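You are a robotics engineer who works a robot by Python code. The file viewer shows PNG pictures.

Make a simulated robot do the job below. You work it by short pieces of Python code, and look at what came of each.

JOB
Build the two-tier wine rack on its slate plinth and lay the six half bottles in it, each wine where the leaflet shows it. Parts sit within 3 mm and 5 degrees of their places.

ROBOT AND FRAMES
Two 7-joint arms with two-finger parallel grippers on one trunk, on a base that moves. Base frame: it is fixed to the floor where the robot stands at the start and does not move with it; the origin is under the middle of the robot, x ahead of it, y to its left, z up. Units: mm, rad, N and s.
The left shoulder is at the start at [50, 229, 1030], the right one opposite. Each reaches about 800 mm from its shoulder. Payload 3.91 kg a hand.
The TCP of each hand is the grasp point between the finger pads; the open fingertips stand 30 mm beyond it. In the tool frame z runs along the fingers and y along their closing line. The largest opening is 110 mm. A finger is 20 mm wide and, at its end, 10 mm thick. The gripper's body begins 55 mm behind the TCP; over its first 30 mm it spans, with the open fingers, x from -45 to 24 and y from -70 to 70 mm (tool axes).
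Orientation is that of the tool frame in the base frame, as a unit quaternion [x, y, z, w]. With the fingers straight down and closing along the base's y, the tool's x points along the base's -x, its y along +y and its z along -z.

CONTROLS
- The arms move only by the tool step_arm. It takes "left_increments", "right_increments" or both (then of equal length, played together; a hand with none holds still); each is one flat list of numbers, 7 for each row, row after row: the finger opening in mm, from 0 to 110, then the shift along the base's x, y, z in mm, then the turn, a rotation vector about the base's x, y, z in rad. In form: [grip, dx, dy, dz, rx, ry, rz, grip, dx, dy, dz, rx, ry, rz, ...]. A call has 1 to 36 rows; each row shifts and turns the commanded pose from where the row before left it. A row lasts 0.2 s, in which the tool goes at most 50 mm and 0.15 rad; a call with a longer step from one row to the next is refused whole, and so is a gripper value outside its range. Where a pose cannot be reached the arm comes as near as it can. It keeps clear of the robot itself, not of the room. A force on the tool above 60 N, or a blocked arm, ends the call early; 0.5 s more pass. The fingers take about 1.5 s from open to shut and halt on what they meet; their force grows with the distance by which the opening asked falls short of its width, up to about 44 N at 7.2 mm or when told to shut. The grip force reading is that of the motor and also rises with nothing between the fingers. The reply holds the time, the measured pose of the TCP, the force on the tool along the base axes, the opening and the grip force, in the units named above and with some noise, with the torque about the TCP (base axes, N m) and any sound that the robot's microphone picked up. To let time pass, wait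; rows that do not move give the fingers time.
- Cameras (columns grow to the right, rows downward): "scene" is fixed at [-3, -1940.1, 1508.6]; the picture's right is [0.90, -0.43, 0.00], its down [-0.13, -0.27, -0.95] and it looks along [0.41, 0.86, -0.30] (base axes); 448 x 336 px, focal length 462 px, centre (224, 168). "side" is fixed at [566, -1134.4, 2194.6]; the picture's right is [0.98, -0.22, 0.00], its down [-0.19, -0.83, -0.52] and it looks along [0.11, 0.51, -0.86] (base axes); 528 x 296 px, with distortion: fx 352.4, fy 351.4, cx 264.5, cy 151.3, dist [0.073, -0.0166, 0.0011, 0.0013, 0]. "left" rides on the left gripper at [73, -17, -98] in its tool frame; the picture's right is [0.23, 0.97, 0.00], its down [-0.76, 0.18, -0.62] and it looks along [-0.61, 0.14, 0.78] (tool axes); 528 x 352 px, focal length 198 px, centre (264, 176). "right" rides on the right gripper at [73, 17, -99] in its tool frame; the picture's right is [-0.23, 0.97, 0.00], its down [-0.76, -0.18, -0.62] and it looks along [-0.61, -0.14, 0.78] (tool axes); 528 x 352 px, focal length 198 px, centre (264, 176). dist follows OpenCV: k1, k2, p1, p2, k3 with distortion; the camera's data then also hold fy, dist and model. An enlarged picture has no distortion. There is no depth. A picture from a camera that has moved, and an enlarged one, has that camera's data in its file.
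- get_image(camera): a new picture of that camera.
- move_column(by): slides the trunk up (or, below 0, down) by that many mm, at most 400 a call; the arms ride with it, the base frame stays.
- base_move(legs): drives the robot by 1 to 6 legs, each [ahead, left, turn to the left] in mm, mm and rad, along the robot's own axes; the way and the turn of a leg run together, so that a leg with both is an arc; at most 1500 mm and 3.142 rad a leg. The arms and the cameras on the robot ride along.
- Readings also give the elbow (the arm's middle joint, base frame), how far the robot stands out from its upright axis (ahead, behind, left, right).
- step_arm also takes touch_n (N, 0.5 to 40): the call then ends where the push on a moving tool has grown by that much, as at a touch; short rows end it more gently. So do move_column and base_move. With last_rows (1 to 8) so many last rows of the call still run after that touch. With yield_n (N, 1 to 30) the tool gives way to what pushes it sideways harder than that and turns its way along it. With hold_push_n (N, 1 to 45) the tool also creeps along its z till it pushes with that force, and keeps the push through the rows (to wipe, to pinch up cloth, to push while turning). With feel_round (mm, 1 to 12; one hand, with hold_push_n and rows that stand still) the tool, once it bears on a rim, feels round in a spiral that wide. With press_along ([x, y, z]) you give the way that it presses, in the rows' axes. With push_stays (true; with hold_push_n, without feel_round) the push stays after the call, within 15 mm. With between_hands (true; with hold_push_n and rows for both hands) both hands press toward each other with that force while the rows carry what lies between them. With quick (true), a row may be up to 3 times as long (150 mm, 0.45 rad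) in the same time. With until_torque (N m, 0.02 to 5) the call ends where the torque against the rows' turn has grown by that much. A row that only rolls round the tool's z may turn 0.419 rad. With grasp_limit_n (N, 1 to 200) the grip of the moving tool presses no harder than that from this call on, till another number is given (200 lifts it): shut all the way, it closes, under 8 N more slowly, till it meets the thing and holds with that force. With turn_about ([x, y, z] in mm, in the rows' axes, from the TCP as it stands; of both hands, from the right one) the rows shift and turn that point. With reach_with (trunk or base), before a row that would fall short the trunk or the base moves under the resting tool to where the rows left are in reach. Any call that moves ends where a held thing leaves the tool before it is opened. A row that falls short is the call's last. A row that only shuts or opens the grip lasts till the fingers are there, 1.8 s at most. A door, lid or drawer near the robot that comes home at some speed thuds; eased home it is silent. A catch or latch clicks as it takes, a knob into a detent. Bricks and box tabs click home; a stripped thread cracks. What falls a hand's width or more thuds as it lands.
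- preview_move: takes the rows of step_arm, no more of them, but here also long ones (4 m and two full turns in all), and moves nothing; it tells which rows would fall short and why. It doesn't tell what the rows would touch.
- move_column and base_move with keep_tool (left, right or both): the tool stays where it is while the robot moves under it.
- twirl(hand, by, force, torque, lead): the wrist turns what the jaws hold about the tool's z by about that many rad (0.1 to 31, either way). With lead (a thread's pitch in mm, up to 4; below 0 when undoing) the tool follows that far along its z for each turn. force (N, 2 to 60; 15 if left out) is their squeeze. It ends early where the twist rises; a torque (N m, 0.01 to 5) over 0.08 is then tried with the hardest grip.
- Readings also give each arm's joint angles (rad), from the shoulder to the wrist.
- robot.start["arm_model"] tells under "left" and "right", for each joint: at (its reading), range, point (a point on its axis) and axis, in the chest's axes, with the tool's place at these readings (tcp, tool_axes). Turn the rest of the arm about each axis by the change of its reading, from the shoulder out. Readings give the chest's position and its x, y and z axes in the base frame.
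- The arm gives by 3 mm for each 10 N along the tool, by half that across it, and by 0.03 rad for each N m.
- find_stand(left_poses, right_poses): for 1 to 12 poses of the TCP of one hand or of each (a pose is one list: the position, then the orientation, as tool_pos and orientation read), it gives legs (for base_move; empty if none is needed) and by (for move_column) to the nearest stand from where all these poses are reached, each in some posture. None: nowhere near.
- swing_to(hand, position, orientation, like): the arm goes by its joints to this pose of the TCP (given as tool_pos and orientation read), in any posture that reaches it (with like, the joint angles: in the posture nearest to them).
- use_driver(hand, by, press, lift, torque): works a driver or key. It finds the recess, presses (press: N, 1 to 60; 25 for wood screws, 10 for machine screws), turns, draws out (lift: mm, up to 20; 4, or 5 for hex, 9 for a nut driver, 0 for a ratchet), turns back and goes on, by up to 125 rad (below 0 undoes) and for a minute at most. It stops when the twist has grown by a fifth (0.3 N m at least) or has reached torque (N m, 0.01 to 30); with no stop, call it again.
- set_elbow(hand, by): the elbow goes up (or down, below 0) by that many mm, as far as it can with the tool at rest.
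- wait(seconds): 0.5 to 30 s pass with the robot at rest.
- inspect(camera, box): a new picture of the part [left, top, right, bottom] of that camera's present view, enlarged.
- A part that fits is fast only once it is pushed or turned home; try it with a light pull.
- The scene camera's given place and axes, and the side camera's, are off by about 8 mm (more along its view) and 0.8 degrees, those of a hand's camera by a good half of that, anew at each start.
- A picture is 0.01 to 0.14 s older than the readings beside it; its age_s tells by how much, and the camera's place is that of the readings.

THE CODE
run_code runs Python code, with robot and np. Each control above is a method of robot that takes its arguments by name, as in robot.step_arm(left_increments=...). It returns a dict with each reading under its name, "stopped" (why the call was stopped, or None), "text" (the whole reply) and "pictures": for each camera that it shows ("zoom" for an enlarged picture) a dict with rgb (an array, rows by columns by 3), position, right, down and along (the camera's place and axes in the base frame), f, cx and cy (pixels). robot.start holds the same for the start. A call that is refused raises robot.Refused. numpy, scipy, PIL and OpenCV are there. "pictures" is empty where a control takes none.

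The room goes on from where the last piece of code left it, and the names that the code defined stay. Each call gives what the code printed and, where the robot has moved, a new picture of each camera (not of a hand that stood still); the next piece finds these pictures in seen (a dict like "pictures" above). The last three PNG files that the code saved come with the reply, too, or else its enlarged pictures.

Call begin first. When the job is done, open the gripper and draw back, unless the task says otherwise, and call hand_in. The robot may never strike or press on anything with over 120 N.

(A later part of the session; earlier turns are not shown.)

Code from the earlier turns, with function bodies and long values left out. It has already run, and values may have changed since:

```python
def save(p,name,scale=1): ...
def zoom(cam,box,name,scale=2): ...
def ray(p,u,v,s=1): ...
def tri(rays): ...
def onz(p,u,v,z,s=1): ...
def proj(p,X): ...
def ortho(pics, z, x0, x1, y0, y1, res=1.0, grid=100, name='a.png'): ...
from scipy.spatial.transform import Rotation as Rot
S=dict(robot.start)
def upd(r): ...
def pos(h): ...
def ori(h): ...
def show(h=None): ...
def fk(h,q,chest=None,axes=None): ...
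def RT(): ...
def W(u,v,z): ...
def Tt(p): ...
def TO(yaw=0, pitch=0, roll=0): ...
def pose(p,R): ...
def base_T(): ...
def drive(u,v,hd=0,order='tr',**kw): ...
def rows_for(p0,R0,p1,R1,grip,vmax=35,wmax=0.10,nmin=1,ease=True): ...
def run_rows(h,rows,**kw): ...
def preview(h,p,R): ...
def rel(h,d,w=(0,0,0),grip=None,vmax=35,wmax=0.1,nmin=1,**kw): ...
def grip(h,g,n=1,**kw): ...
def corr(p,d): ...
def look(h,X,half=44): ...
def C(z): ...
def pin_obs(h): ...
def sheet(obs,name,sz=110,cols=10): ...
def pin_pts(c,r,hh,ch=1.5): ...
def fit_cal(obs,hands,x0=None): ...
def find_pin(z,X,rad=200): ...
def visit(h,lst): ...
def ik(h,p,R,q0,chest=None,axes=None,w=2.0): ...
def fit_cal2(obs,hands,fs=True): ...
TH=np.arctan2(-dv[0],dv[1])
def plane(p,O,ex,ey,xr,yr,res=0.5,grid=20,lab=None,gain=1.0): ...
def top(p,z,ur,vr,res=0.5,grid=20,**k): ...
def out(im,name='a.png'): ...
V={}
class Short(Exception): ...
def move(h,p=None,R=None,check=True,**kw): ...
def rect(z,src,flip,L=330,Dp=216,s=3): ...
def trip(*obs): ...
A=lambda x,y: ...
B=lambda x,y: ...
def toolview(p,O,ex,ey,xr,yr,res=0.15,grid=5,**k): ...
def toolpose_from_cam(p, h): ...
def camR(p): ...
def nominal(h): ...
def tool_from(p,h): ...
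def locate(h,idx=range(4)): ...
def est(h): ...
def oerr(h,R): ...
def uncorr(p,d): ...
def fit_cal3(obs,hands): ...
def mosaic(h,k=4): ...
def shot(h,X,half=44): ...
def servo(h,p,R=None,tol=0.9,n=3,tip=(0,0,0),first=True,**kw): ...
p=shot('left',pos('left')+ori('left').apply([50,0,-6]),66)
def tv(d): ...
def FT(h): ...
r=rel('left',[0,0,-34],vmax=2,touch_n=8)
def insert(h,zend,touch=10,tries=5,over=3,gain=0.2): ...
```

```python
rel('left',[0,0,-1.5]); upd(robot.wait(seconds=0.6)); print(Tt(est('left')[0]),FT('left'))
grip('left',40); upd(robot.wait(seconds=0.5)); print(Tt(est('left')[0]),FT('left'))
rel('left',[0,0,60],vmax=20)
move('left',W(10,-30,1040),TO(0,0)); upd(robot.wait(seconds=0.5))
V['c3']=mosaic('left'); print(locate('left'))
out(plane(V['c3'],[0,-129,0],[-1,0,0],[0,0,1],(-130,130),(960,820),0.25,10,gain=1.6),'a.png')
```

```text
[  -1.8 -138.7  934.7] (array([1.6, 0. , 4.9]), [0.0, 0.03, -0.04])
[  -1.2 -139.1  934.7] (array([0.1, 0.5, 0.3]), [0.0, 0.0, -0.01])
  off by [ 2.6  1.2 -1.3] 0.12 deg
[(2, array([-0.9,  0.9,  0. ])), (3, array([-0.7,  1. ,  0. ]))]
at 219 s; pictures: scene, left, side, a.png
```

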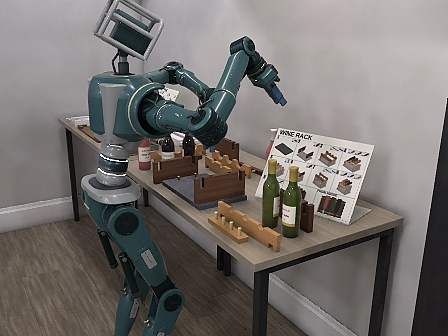

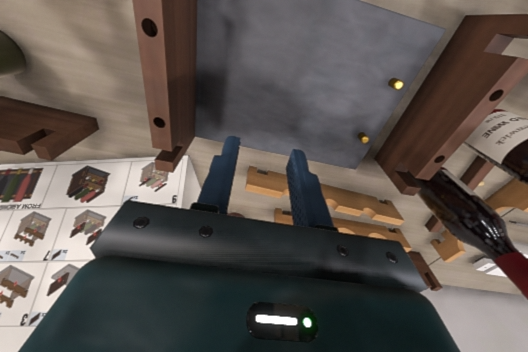

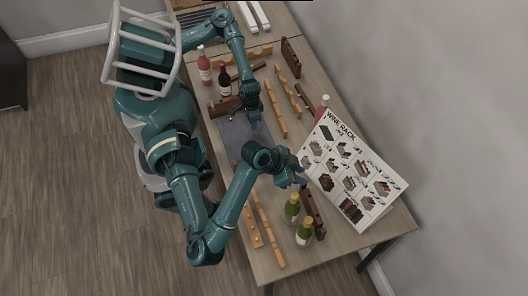

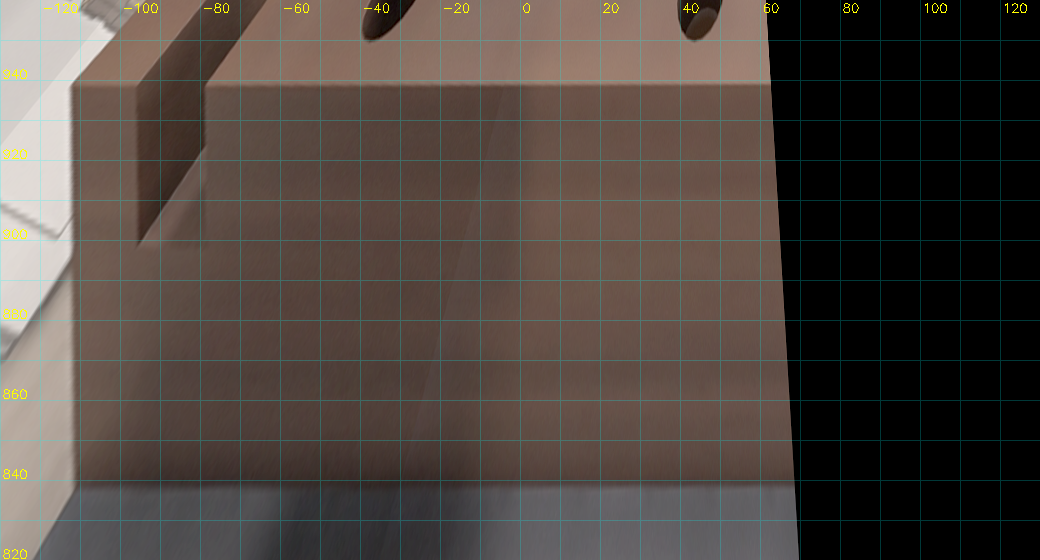

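```python
def chest_at(u,v,hd,z=1228):
    R=Rot.from_euler('z',TH+np.radians(hd)).as_matrix(); return W(u,v,z),R.T
def try_ik(h,p,R,stand,q0=None):
    c,A=chest_at(*stand); q,e=ik(h,p,R,np.array(S[h+'_joint angles']) if q0 is None else np.array(q0),c,A)
    pts=fk(h,q,c,A)[2]; print(stand,'err',round(e,1),'q',q.round(2).tolist(),'sh',Tt(pts[1]),'el',Tt(pts[3]),'wr',Tt(pts[5])); return q
move('left',W(40,100,1180),TO(90,0))
for st in [(-320,200,-20,1228),(-320,200,-25,1200),(-310,220,-25,1200)]:
    try_ik('left',W(364,408,912),TO(90),st)
drive(-345,200,0)
print(robot.base_move.__doc__)
```

```text
(-320, 200, -20, 1228) err 0.1 q [1.53, 0.74, -2.04, 0.85, -1.25, 1.19, -1.17] sh [-194.7  398.1 1228. ] el [  98.3  499.7 1208.8] wr [ 363.9  407.9 1102. ]
(-320, 200, -25, 1200) err 0.0 q [1.64, 0.93, -2.09, 1.03, -1.28, 1.21, -1.1] sh [-177.9  386.4 1200. ] el [ 103.5  518.1 1204. ] wr [ 364.   407.9 1102. ]
(-310, 220, -25, 1200) err 0.0 q [1.66, 0.93, -2.1, 1.1, -1.3, 1.19, -1.03] sh [-167.9  406.4 1200. ] el [ 113.9  537.1 1207.7] wr [ 364.   407.9 1102. ]
base [-347.4  193.2    0.2] None
None
at 226 s; pictures: scene, right, left, side
```

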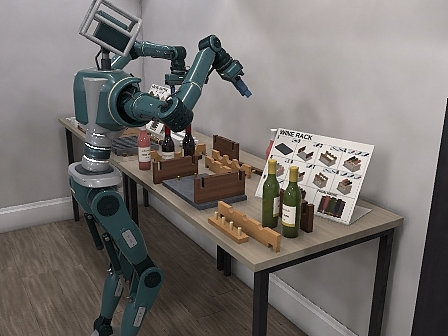

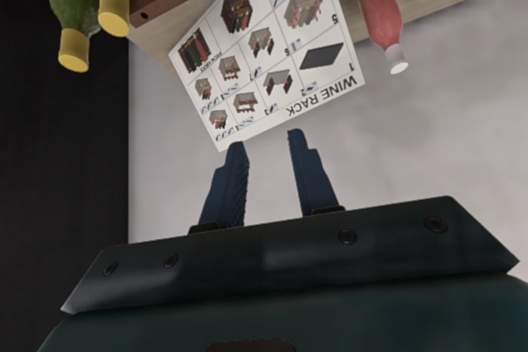

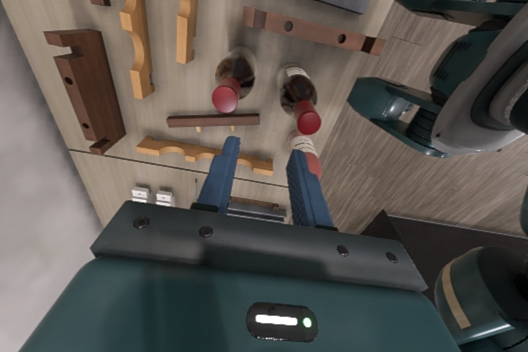

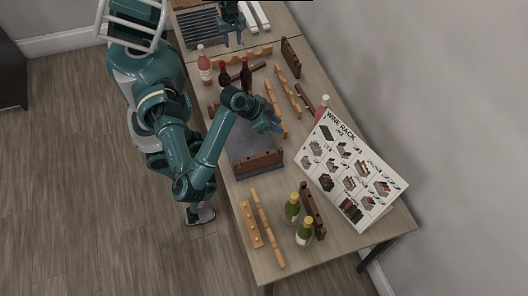

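```python
V['l4']=mosaic('left')
drive(-322,200,-22,order='rt')
move('left',W(300,380,1130),TO(90,0))
servo('left',W(364,408,1040),TO(90,0)); print(locate('left')); show('left')
V['b1']=mosaic('left'); out(top(V['b1'],918.5,(300,420),(280,540),0.22,grid=10),'a.png')
out(top(V['l4'],1061,(-140,140),(240,460),0.3,grid=10),'b.png')
```

```text
base [-320.1  202.   -21.6] None
servo left [ 365.1  408.7 1037.8] tip err [ 1.1  0.7 -2.2] rot err mrad [-1.1  3.4 -2.2]
[]
left p [1007.5  179.7 1038.5] x [0.113, -0.994, -0.0] z [-0.003, -0.0, -1.0] F [0.4, -0.1, -0.4] M [0.0, -0.05, 0.01] open 39.8 gf 0.1 
   q [1.82, 0.852, -2.046, 1.005, -1.276, 1.426, -1.107] elb [722.3, 263.8, 1268.6]
t 235.5 base [350.2, -104.2, -0.262] chest [351.7, -103.4, 1222.0] out [628.0, 295.0, 519.0, 599.0] stopped None
at 236 s; pictures: scene, right, left, side, a.png, b.png
```

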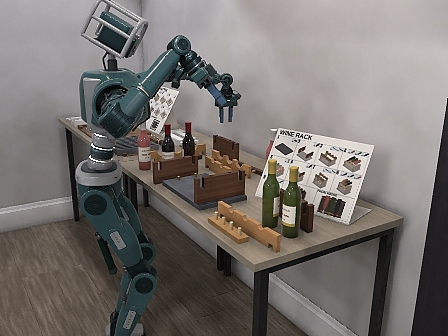

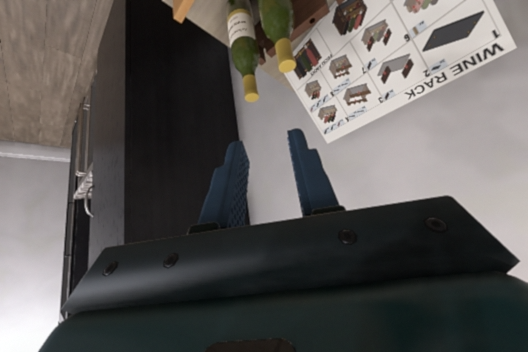

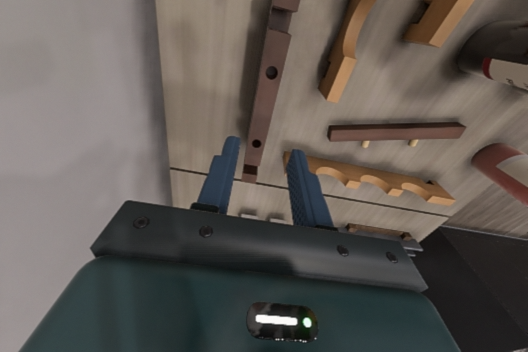

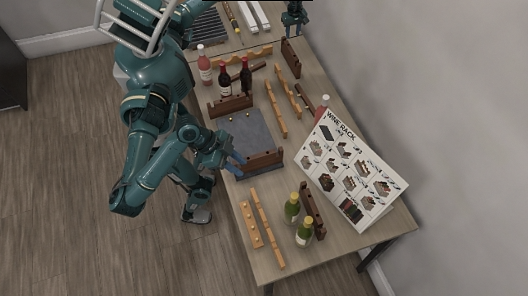

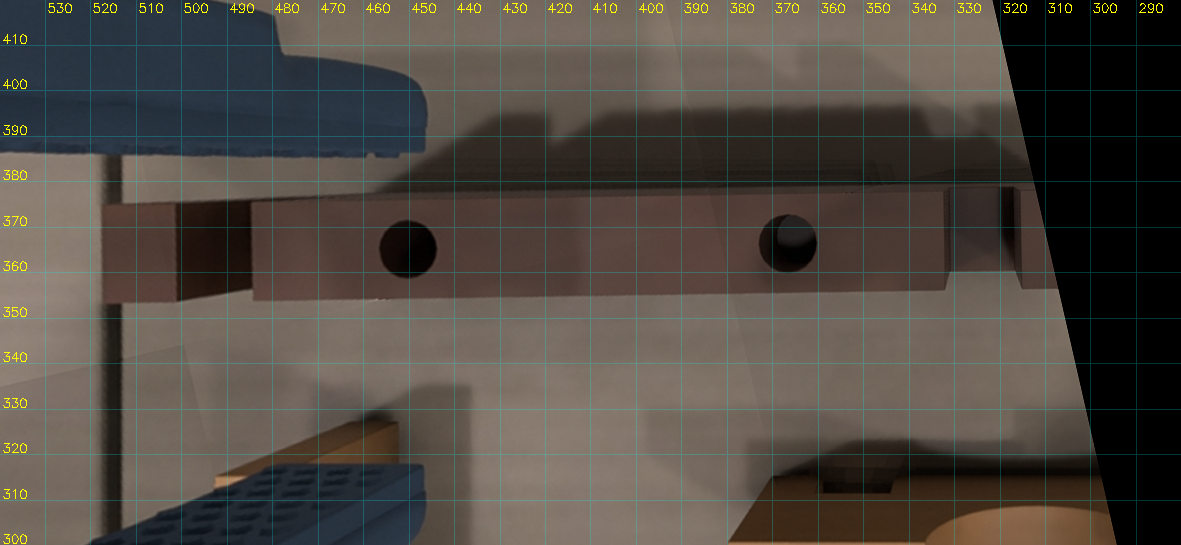

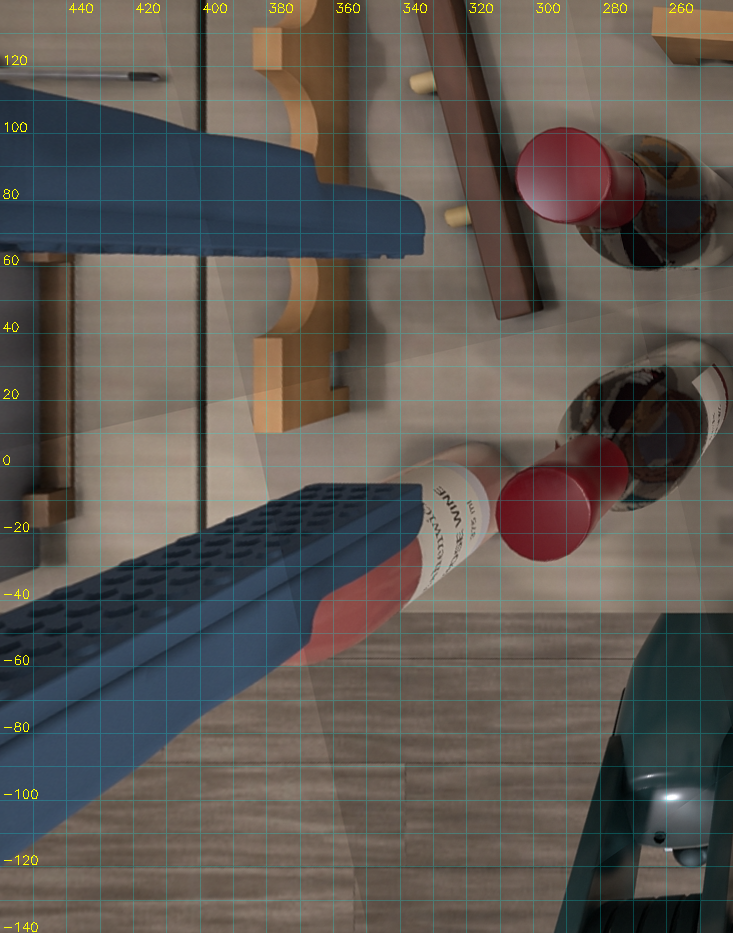

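```python
servo('left',W(365.9,408.4,965),TO(90.9,0))
servo('left',W(365.9,408.4,912),TO(90.9,0),vmax=15,touch_n=8); show('left')
grip('left',0); upd(robot.wait(seconds=0.5)); print(Tt(est('left')[0]),FT('left'),S['left_opening'])
rel('left',[0,0,20],vmax=8); print(FT('left'))
def inhand(h,z=-6,xr=(100,-20),name='a.png'):
    p=mosaic(h,4); out(toolview(p,[0,0,z],[1,0,0],[0,1,0],xr,(-25,25),res=0.12,gain=1.5),name); return p
move('left',W(360,400,1030),TO(90,0),vmax=25)
inhand('left');
```

```text
off by [-1.4  2.8  2.3] 0.34 deg
servo left [366.3 407.7 965.2] tip err [ 0.4 -0.7  0.2] rot err mrad [-1.2  3.9  0. ]
servo left [367.8 408.6 910.2] tip err [ 1.9  0.2 -1.8] rot err mrad [-0.2 -0.9 -0.9]
left p [1009.   179.7  910.4] x [0.128, -0.992, 0.0] z [0.0, -0.0, -1.0] F [-1.0, -0.9, 0.4] M [0.0, 0.04, -0.02] open 39.8 gf 0.0 
   q [1.525, 0.78, -2.032, 0.871, -1.264, 1.176, -1.143] elb [732.3, 243.7, 1211.2]
t 244.5 base [350.2, -104.2, -0.262] chest [352.0, -104.6, 1229.9] out [630.0, 295.0, 503.0, 600.0] stopped None
[367.7 408.6 910.2] (array([-0.8, -0.1,  0.4]), [-0.02, 0.0, 0.02]) 21.5
(array([ 0.1, -1. , -2.9]), [-0.0, -0.04, 0.02])
  off by [-0.3  1.9 -2.5] 0.34 deg
at 248 s; pictures: scene, left, side, a.png
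```

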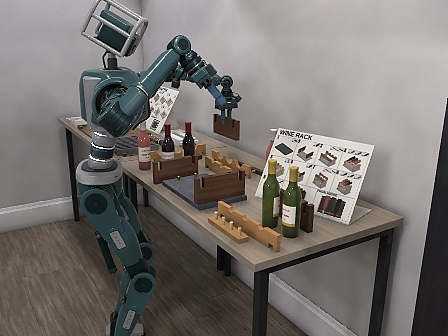

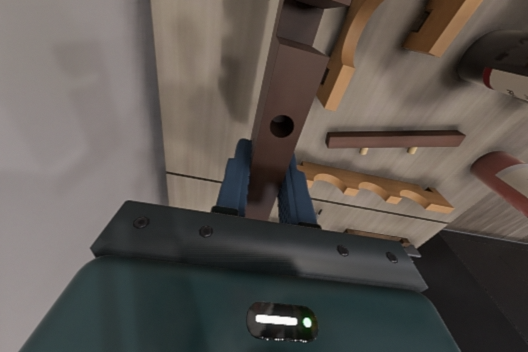

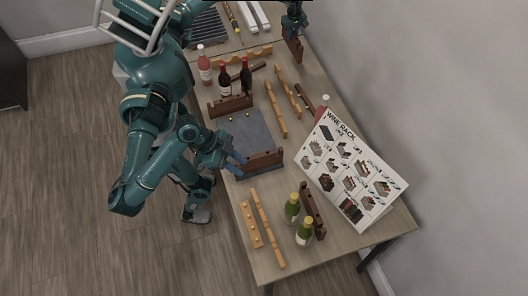

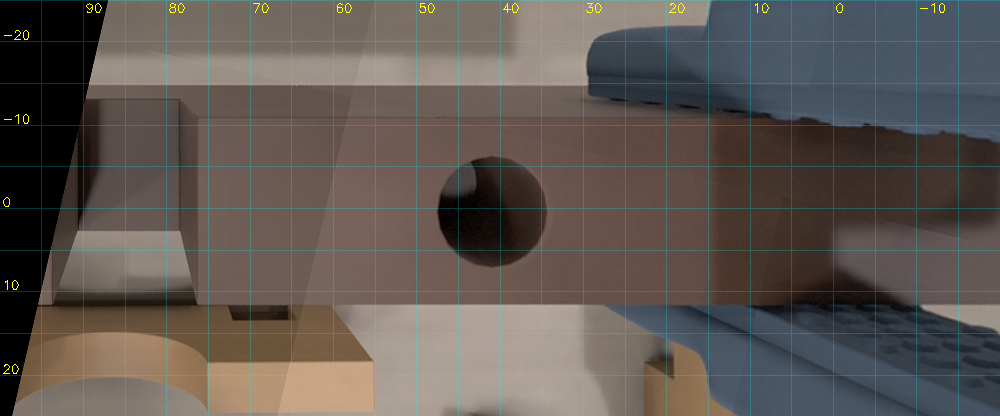

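```python
move('left',W(300,380,1175),TO(90,0))
move('left',W(220,300,1175),TO(60,0))
drive(-385,0,0,order='tr'); print(Tt(pos('left')),Tt(pos('right')))
move('left',W(0,40,1175),TO(0,0))
move('left',W(0,40,1040),TO(0,0)); upd(robot.wait(seconds=0.5)); print(locate('left'))
rel('left',tv([0,20,0])); upd(robot.wait(seconds=0.5)); print(locate('left'))
servo('left',W(-0.6,140,963),TO(0,0),tip=(0,0,89)); show('left')
save(look('scene',W(0,140,880),45),'b.png',2)
```

```text
off by [-0.  -2.5  1.9] 0.27 deg
base [-382.6   -5.6    0.7] None
[  79.4  288.3 1174.1] [  -9.3 -433.  1282. ]
  off by [-1.6 -1.1  2.6] 0.33 deg
  off by [ 1.8  1.6 -4.8] 0.26 deg
[(2, array([0.4, 0.3, 0. ])), (3, array([0.2, 0.5, 0. ]))]
[(2, array([-1.1,  1.8,  0. ])), (3, array([-0.9,  2.1,  0. ]))]
  off by [-3.2  0.5  3.4] 0.18 deg
servo left [ -0.1 140.2 962.7] tip err [ 0.7  0.4 -0.3] rot err mrad [ 1.3 -2.1  2.7]
left p [ 674.5 -128.7  963. ] x [-0.993, -0.118, -0.002] z [0.002, 0.002, -1.0] F [0.1, -0.1, -3.2] M [0.01, -0.01, -0.02] open 21.5 gf 44.2 
   q [1.723, 0.674, -2.011, 2.032, -1.621, 1.211, -1.808] elb [556.3, 127.9, 1261.8]
t 266.9 base [311.8, -317.5, 0.127] chest [309.4, -315.6, 1230.4] out [431.0, 295.0, 476.0, 600.0] stopped None
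at 267 s; pictures: scene, right, left, side, b.png
```

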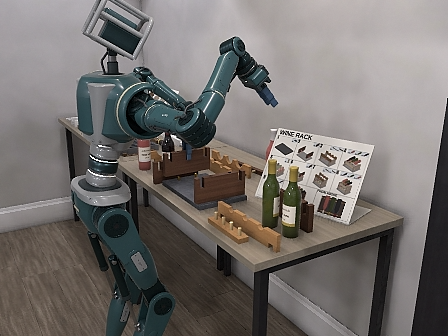

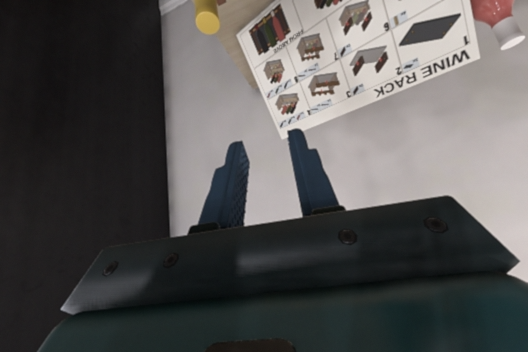

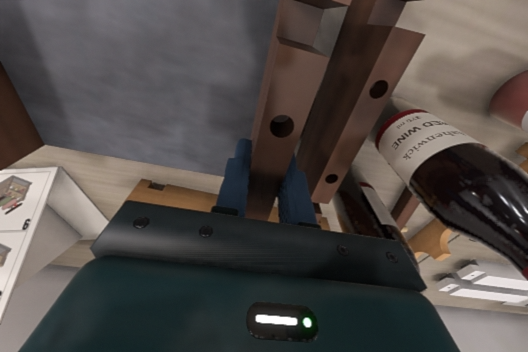

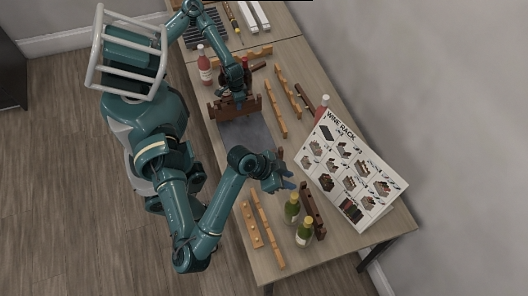

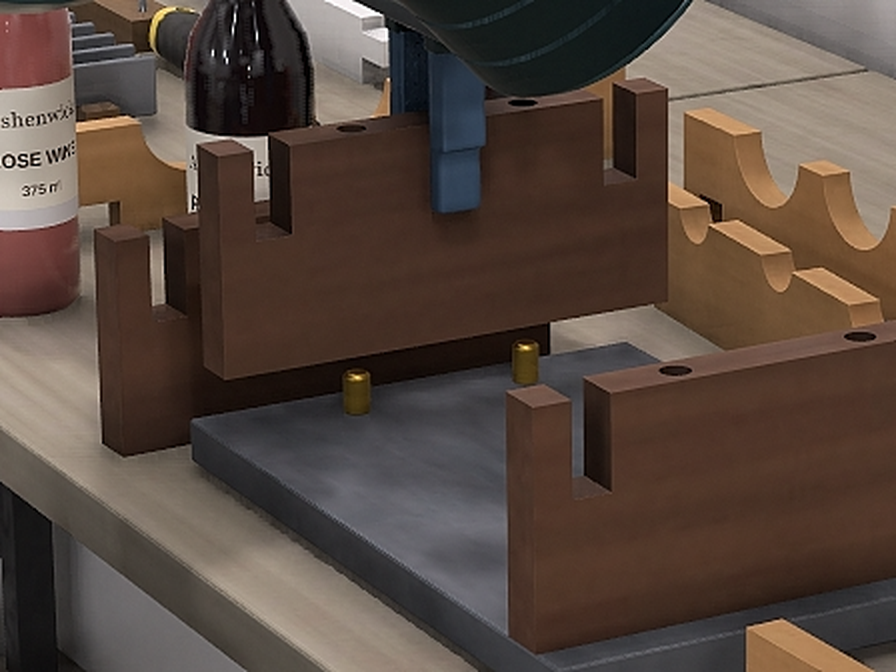

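```python
rel('left',tv([-0.7,0.6,0]))
insert('left',933,touch=10,tries=4)
save(look('scene',W(0,140,880),45),'b.png',2)
```

```text
STOPPED stopped in row 17 (left hand): the force on the tool changed by as much as was asked; the commanded pose now lies on the row's line, as far along as the tool got
 at [ -0.5 141.7 934.2] F [ 3.1 -2.  -2.1] [ 3.8 -1.1 -1.8] M [-0.09, 0.06, -0.06]
at 272 s; pictures: scene, left, side, b.png
```

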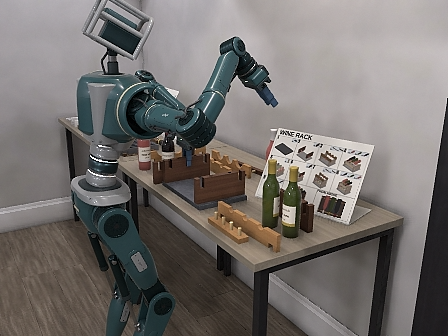

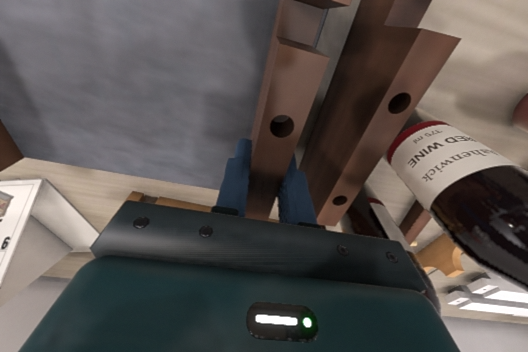

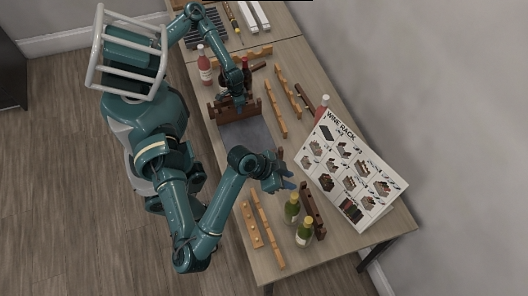

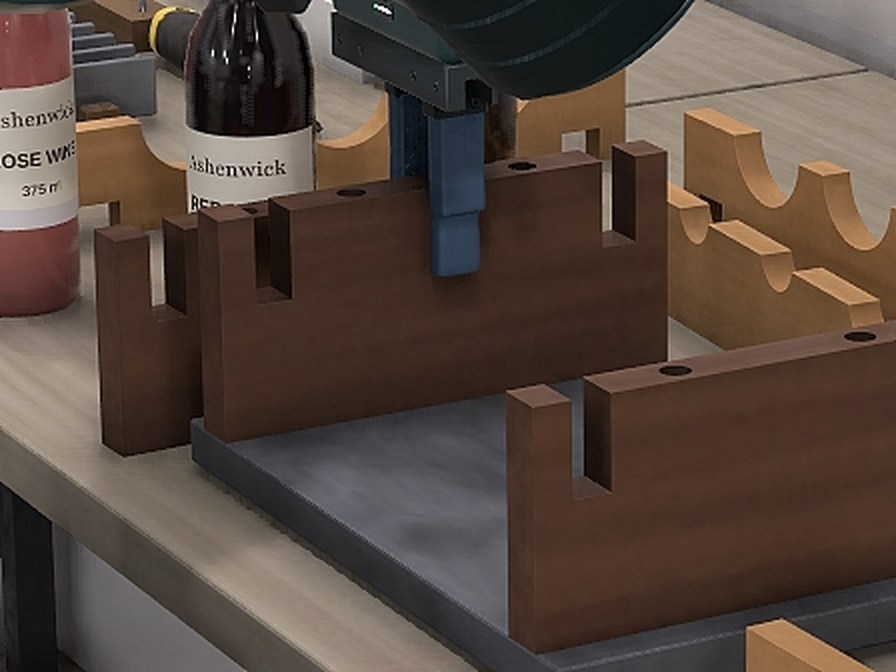

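```python
rel('left',tv([0.4,-0.2,-1.0])); upd(robot.wait(seconds=0.6)); print(Tt(est('left')[0]),FT('left'))
grip('left',40); upd(robot.wait(seconds=0.5))
rel('left',[0,0,70],vmax=20)
move('left',W(-20,0,1130),TO(0,0),grip=110); upd(robot.wait(seconds=0.5))
V['s1']=mosaic('left',6)
out(top(V['s1'],941,(-120,120),(-180,180),0.3,10,gain=1.4),'a.png')
move('left',W(130,160,1130),TO(0,0)); upd(robot.wait(seconds=0.5))
V['s2']=mosaic('left',6)
out(top(V['s2'],877,(140,310),(-40,410),0.35,10),'b.png')
```

```text
[ -0.5 141.7 934.2] (array([ 3.8, -0.9,  0.3]), [-0.06, 0.07, -0.07])
at 281 s; pictures: scene, left, side, a.png, b.png
```

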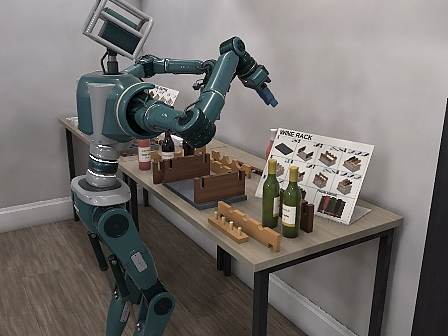

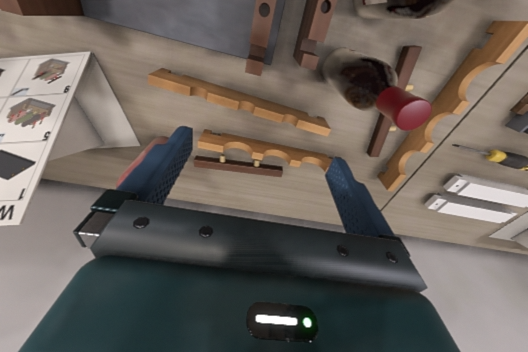

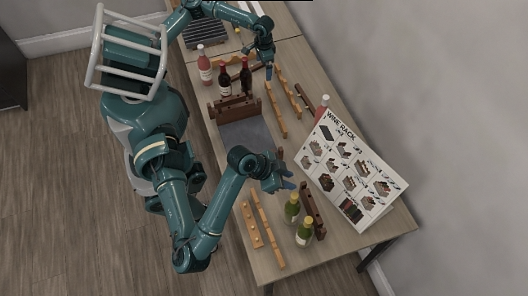

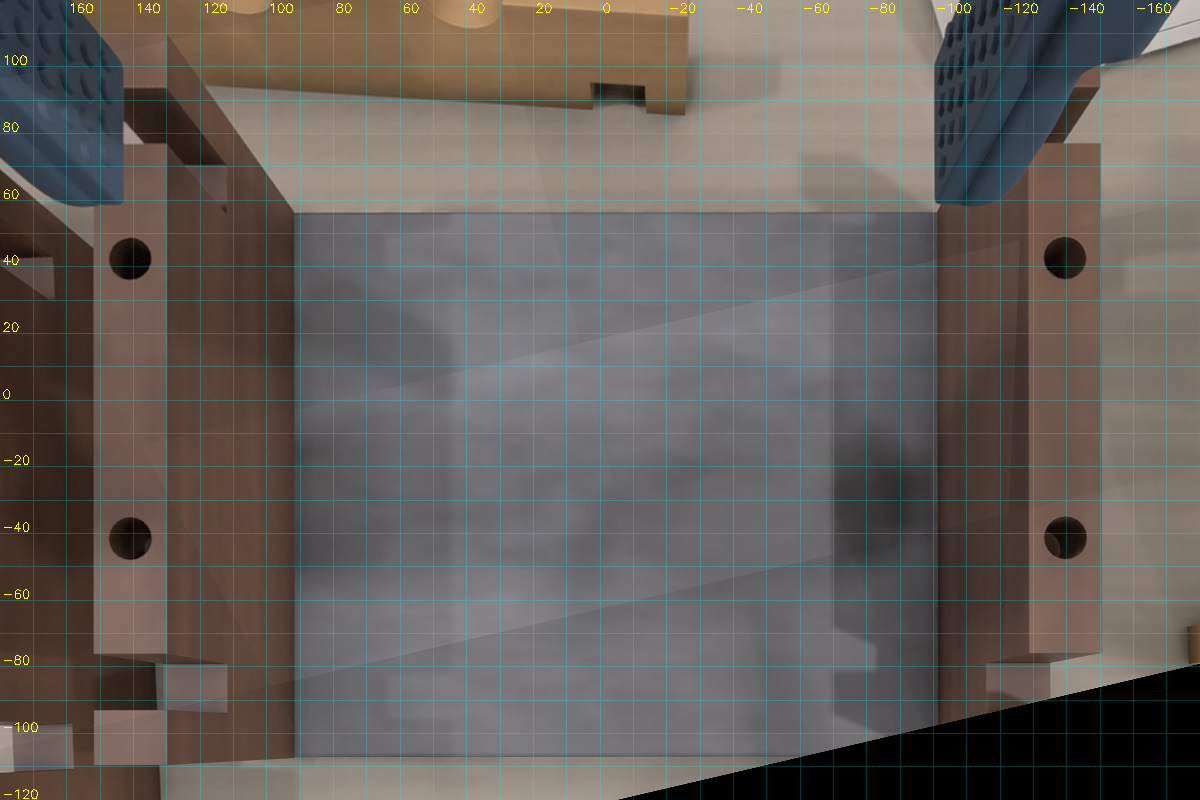

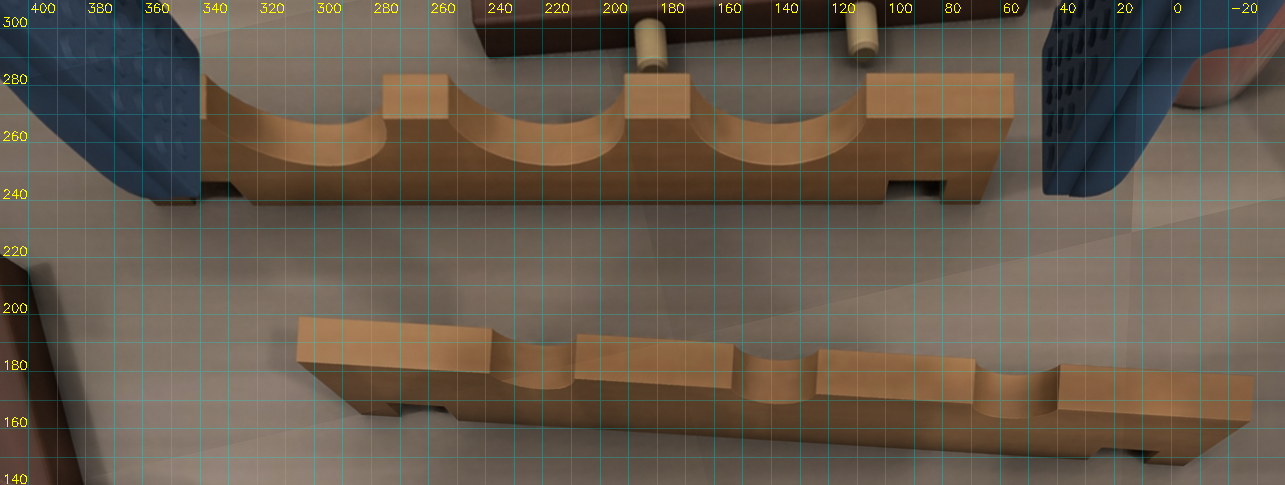

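```python
RC=np.array([0.3,0.7])   # rack centre in the table frame
move('left',W(100,140,1150),TO(90,0),grip=34)
drive(-340,0,-10,order='tr')
move('left',W(276.3,222.3,1130),TO(90,0))
servo('left',W(276.3,222.3,930),TO(90.1,0))
V['t']=mosaic('left'); out(top(V['t'],877,(250,310),(140,300),0.15,10),'b.png'); show('left')
```

```text
off by [-2.2 -2.6 -2. ] 0.36 deg
base [-345.5    0.5  -10.1] None
servo left [274.9 223.6 930.1] tip err [-1.4  1.3  0.1] rot err mrad [-1.3  3.   0.4]
left p [938.3 -14.5 930.8] x [0.117, -0.993, 0.003] z [-0.003, -0.003, -1.0] F [0.4, 0.1, 0.2] M [0.02, 0.03, 0.01] open 34.2 gf 0.0 
   q [1.578, 0.686, -2.005, 1.1, -1.358, 1.196, -1.021] elb [678.5, 83.7, 1226.7]
t 293.5 base [348.0, -307.3, -0.064] chest [350.3, -306.5, 1235.0] out [629.0, 295.0, 479.0, 600.0] stopped None
at 294 s; pictures: scene, right, left, side, b.png
```

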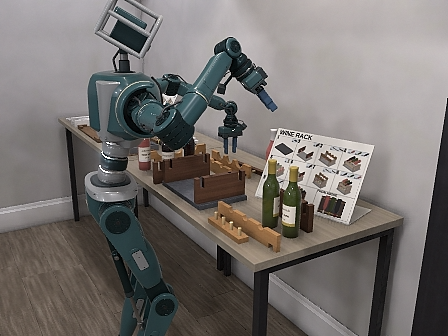

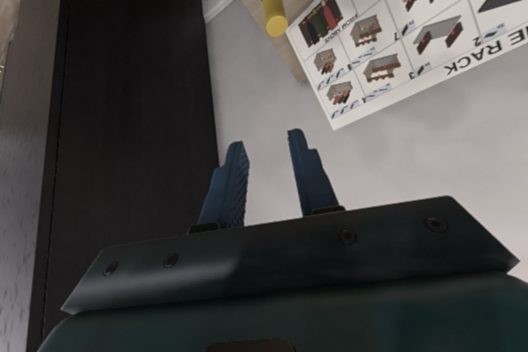

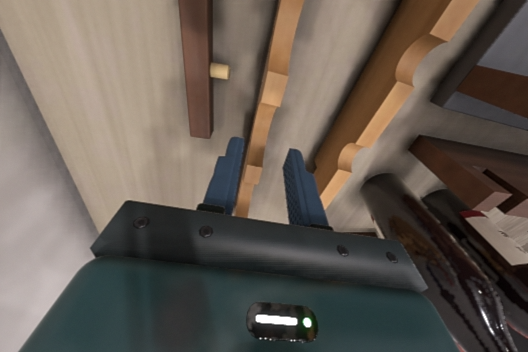

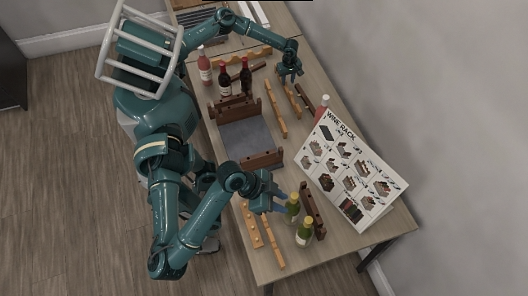

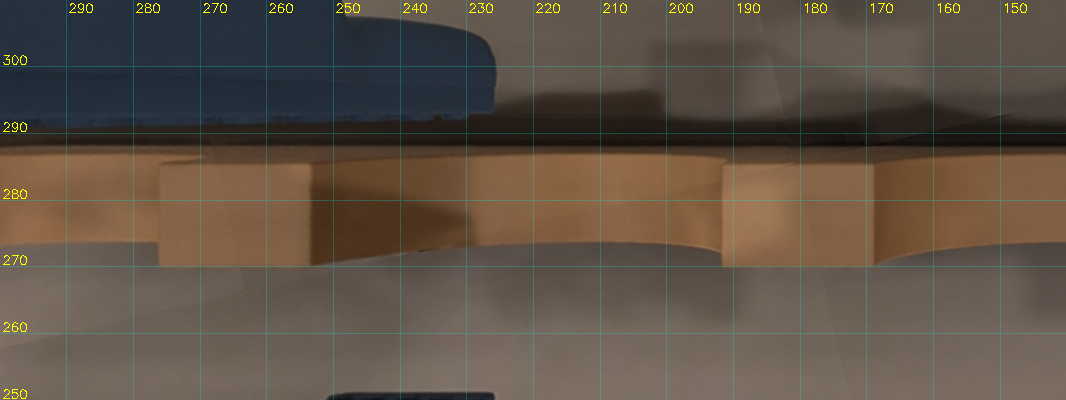

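```python
servo('left',W(277.4,222.4,858),TO(90.1,0),vmax=15,touch_n=8); show('left')
grip('left',0); upd(robot.wait(seconds=0.5)); print(Tt(est('left')[0]),FT('left'),S['left_opening'])
rel('left',[0,0,20],vmax=8); print(FT('left'))
move('left',W(270,222,1010),TO(90,0),vmax=25)
inhand('left',z=-19);
```

```text
servo left [276.8 221.9 858.1] tip err [-0.6 -0.5  0.1] rot err mrad [-2.4  4.2  0.8]
left p [940.1 -16.6 858.2] x [0.119, -0.993, 0.004] z [-0.004, -0.004, -1.0] F [-0.2, -0.4, 0.6] M [-0.04, 0.04, 0.02] open 34.2 gf 0.1 
   q [1.412, 0.599, -1.99, 0.932, -1.358, 1.089, -1.086] elb [685.1, 61.6, 1188.0]
t 300.1 base [348.0, -307.3, -0.064] chest [350.4, -306.5, 1235.0] out [632.0, 295.0, 456.0, 600.0] stopped None
[277.7 221.7 858. ] (array([-0.5, -0.5, -0.2]), [0.11, -0.0, 0.01]) 15.4
(array([ 0.1,  1.2, -1.9]), [0.0, 0.02, -0.01])
at 304 s; pictures: scene, left, side, a.png
```

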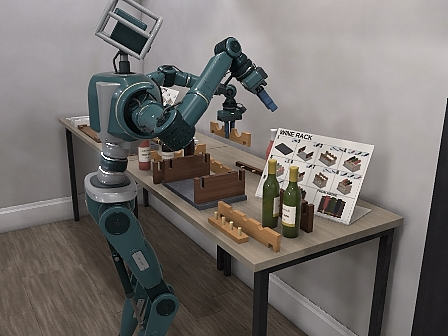

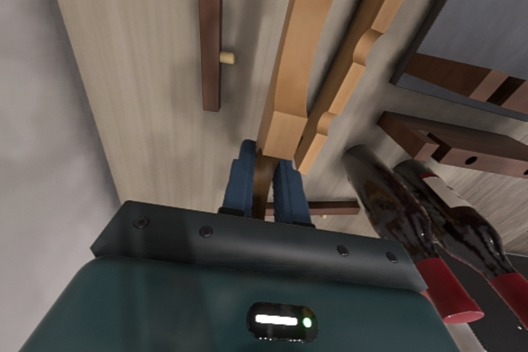

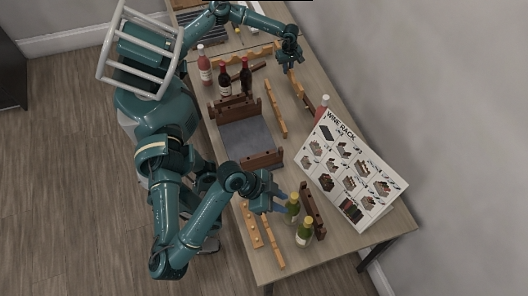

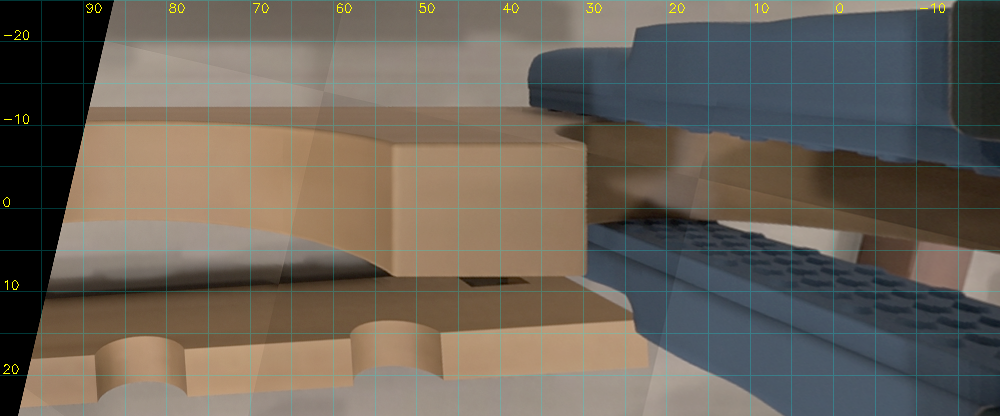

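```python
move('left',W(200,110,1010),TO(90,0))
move('left',W(135,20,1010),TO(90,0))
servo('left',W(85.3,0.4,984),TO(90,0),tip=(0,0,30),tol=0.6,n=5); show('left')
save(look('scene',W(85,-130,945),30),'a.png',2); save(look('side',W(85,-100,945),44),'b.png',2)
```

```text
off by [-2.3  0.3 -2. ] 0.15 deg
  off by [ 2.7  2.  -0.8] 0.15 deg
servo left [ 84.3   0.2 984.1] tip err [-0.9 -0.2  0.1] rot err mrad [-0.8 -0.8 -1.9]
left p [ 774.6 -258.8  985.1] x [0.113, -0.994, 0.001] z [0.001, -0.001, -1.0] F [0.0, -0.2, -1.5] M [0.01, 0.0, 0.0] open 15.4 gf 43.6 
   q [1.77, 0.428, -1.997, 1.819, -1.471, 1.197, -0.061] elb [707.6, 13.8, 1282.3]
t 313.3 base [348.0, -307.3, -0.064] chest [351.4, -307.5, 1234.5] out [480.0, 295.0, 406.0, 600.0] stopped None
at 313 s; pictures: scene, left, side, a.png, b.png
```

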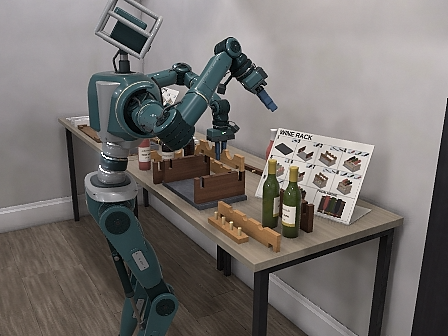

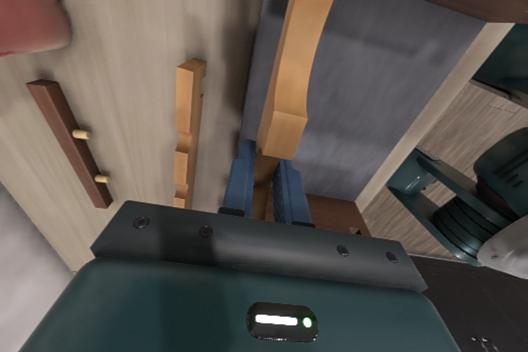

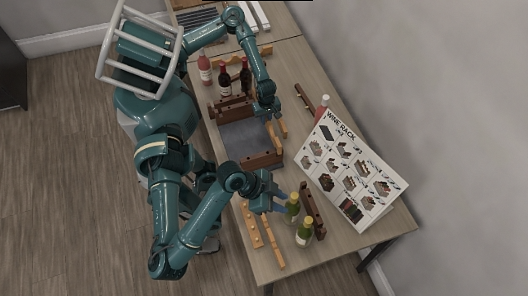

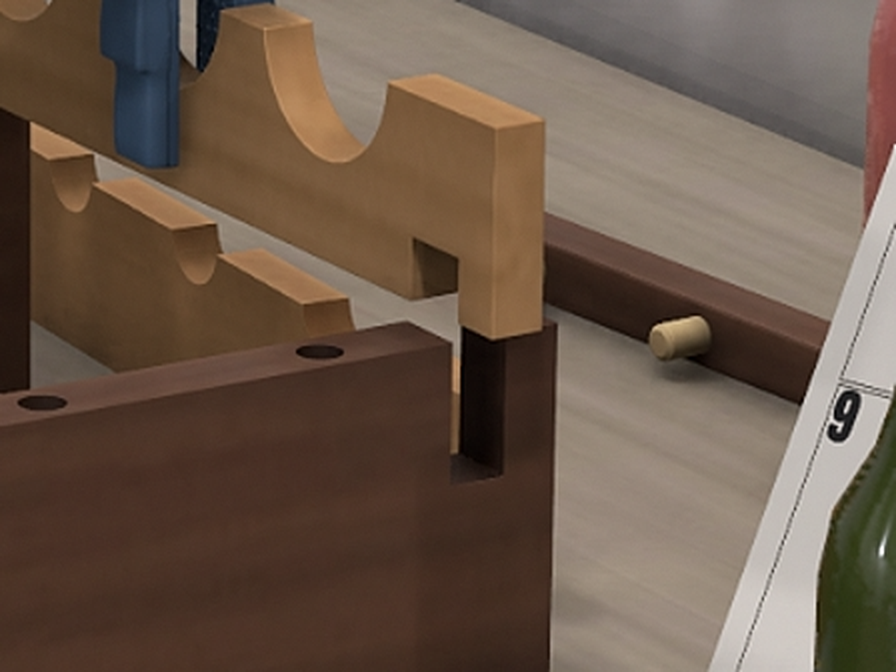

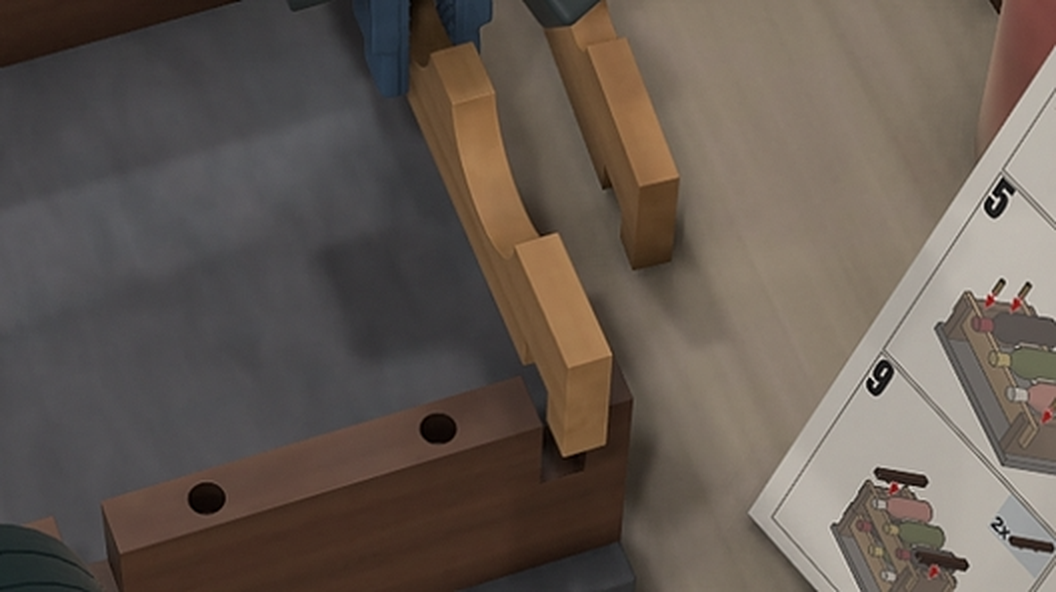

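```python
rel('left',tv([0.6,0,0]))
def down(h,zend,touch=3,v=1.5):
    z=est(h)[0][2]
    r=rel(h,[0,0,zend-z],vmax=v,touch_n=touch); F0=FT(h); upd(robot.wait(seconds=0.6)); tp,tR=est(h)
    print(' at',Tt(tp),'F',F0,FT(h)); return r['stopped']
down('left',916)
save(look('scene',W(85,-130,945),30),'a.png',2); save(look('side',W(85,-100,945),44),'b.png',2)
```

```text
STOPPED stopped in row 18 (left hand): the force on the tool changed by as much as was asked; the commanded pose now lies on the row's line, as far along as the tool got
 at [ 86.    0.3 962.4] F (array([-0.2, -0.6, -1.2]), [-0.01, 0.02, 0.03]) (array([ 0. , -0.7, -2.2]), [0.0, 0.0, 0.01])
at 318 s; pictures: scene, left, side, a.png, b.png
```

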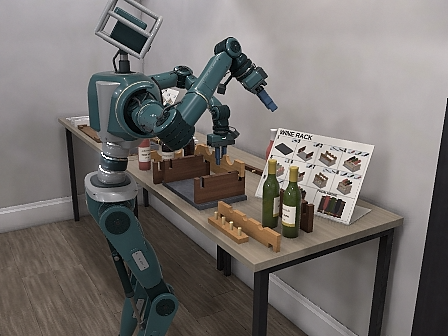

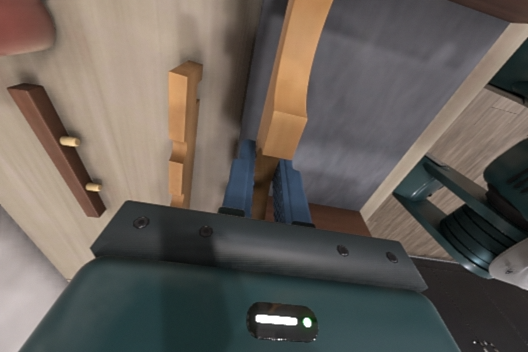

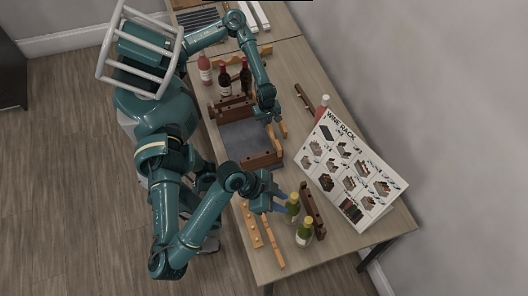

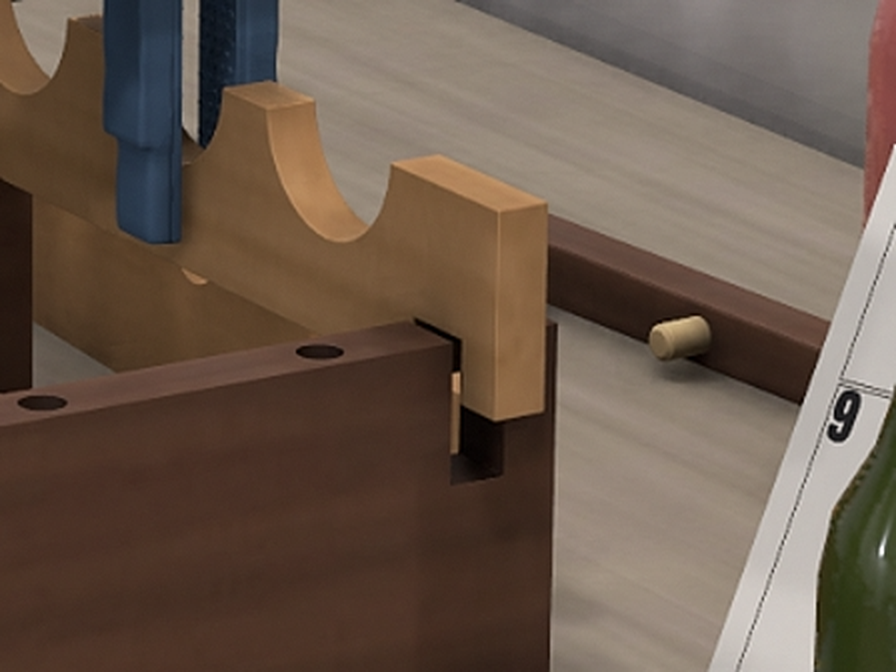

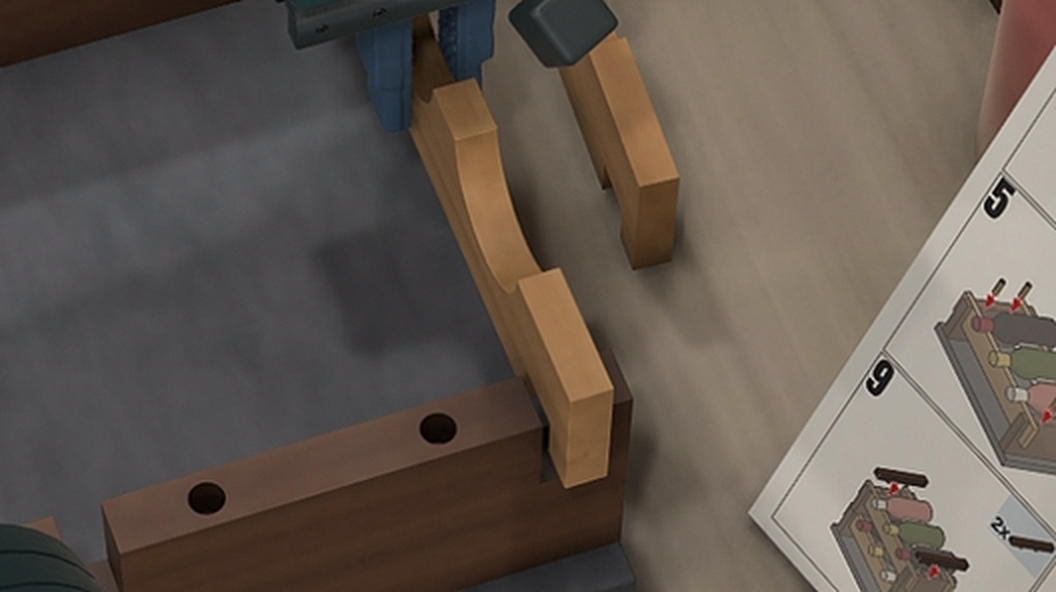

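```python
rel('left',[0,0,1.5])
save(look('scene',W(85,140,945),30),'a.png',2); save(look('side',W(85,140,945),44),'b.png',2)
tp,tR=est('left'); print(Tt(tp),(tR*TO(90).inv()).as_rotvec()*1e3)
p=mosaic('left',6); out(toolview(p,[0,0,-20.5],[1,0,0],[0,1,0],(100,-20),(-25,25),res=0.1,gain=1.5),'c.png')
```

```text
[ 85.9  -0.1 963.7] [ 1.9 -1.   0.3]
at 319 s; pictures: scene, side, a.png, b.png, c.png
```

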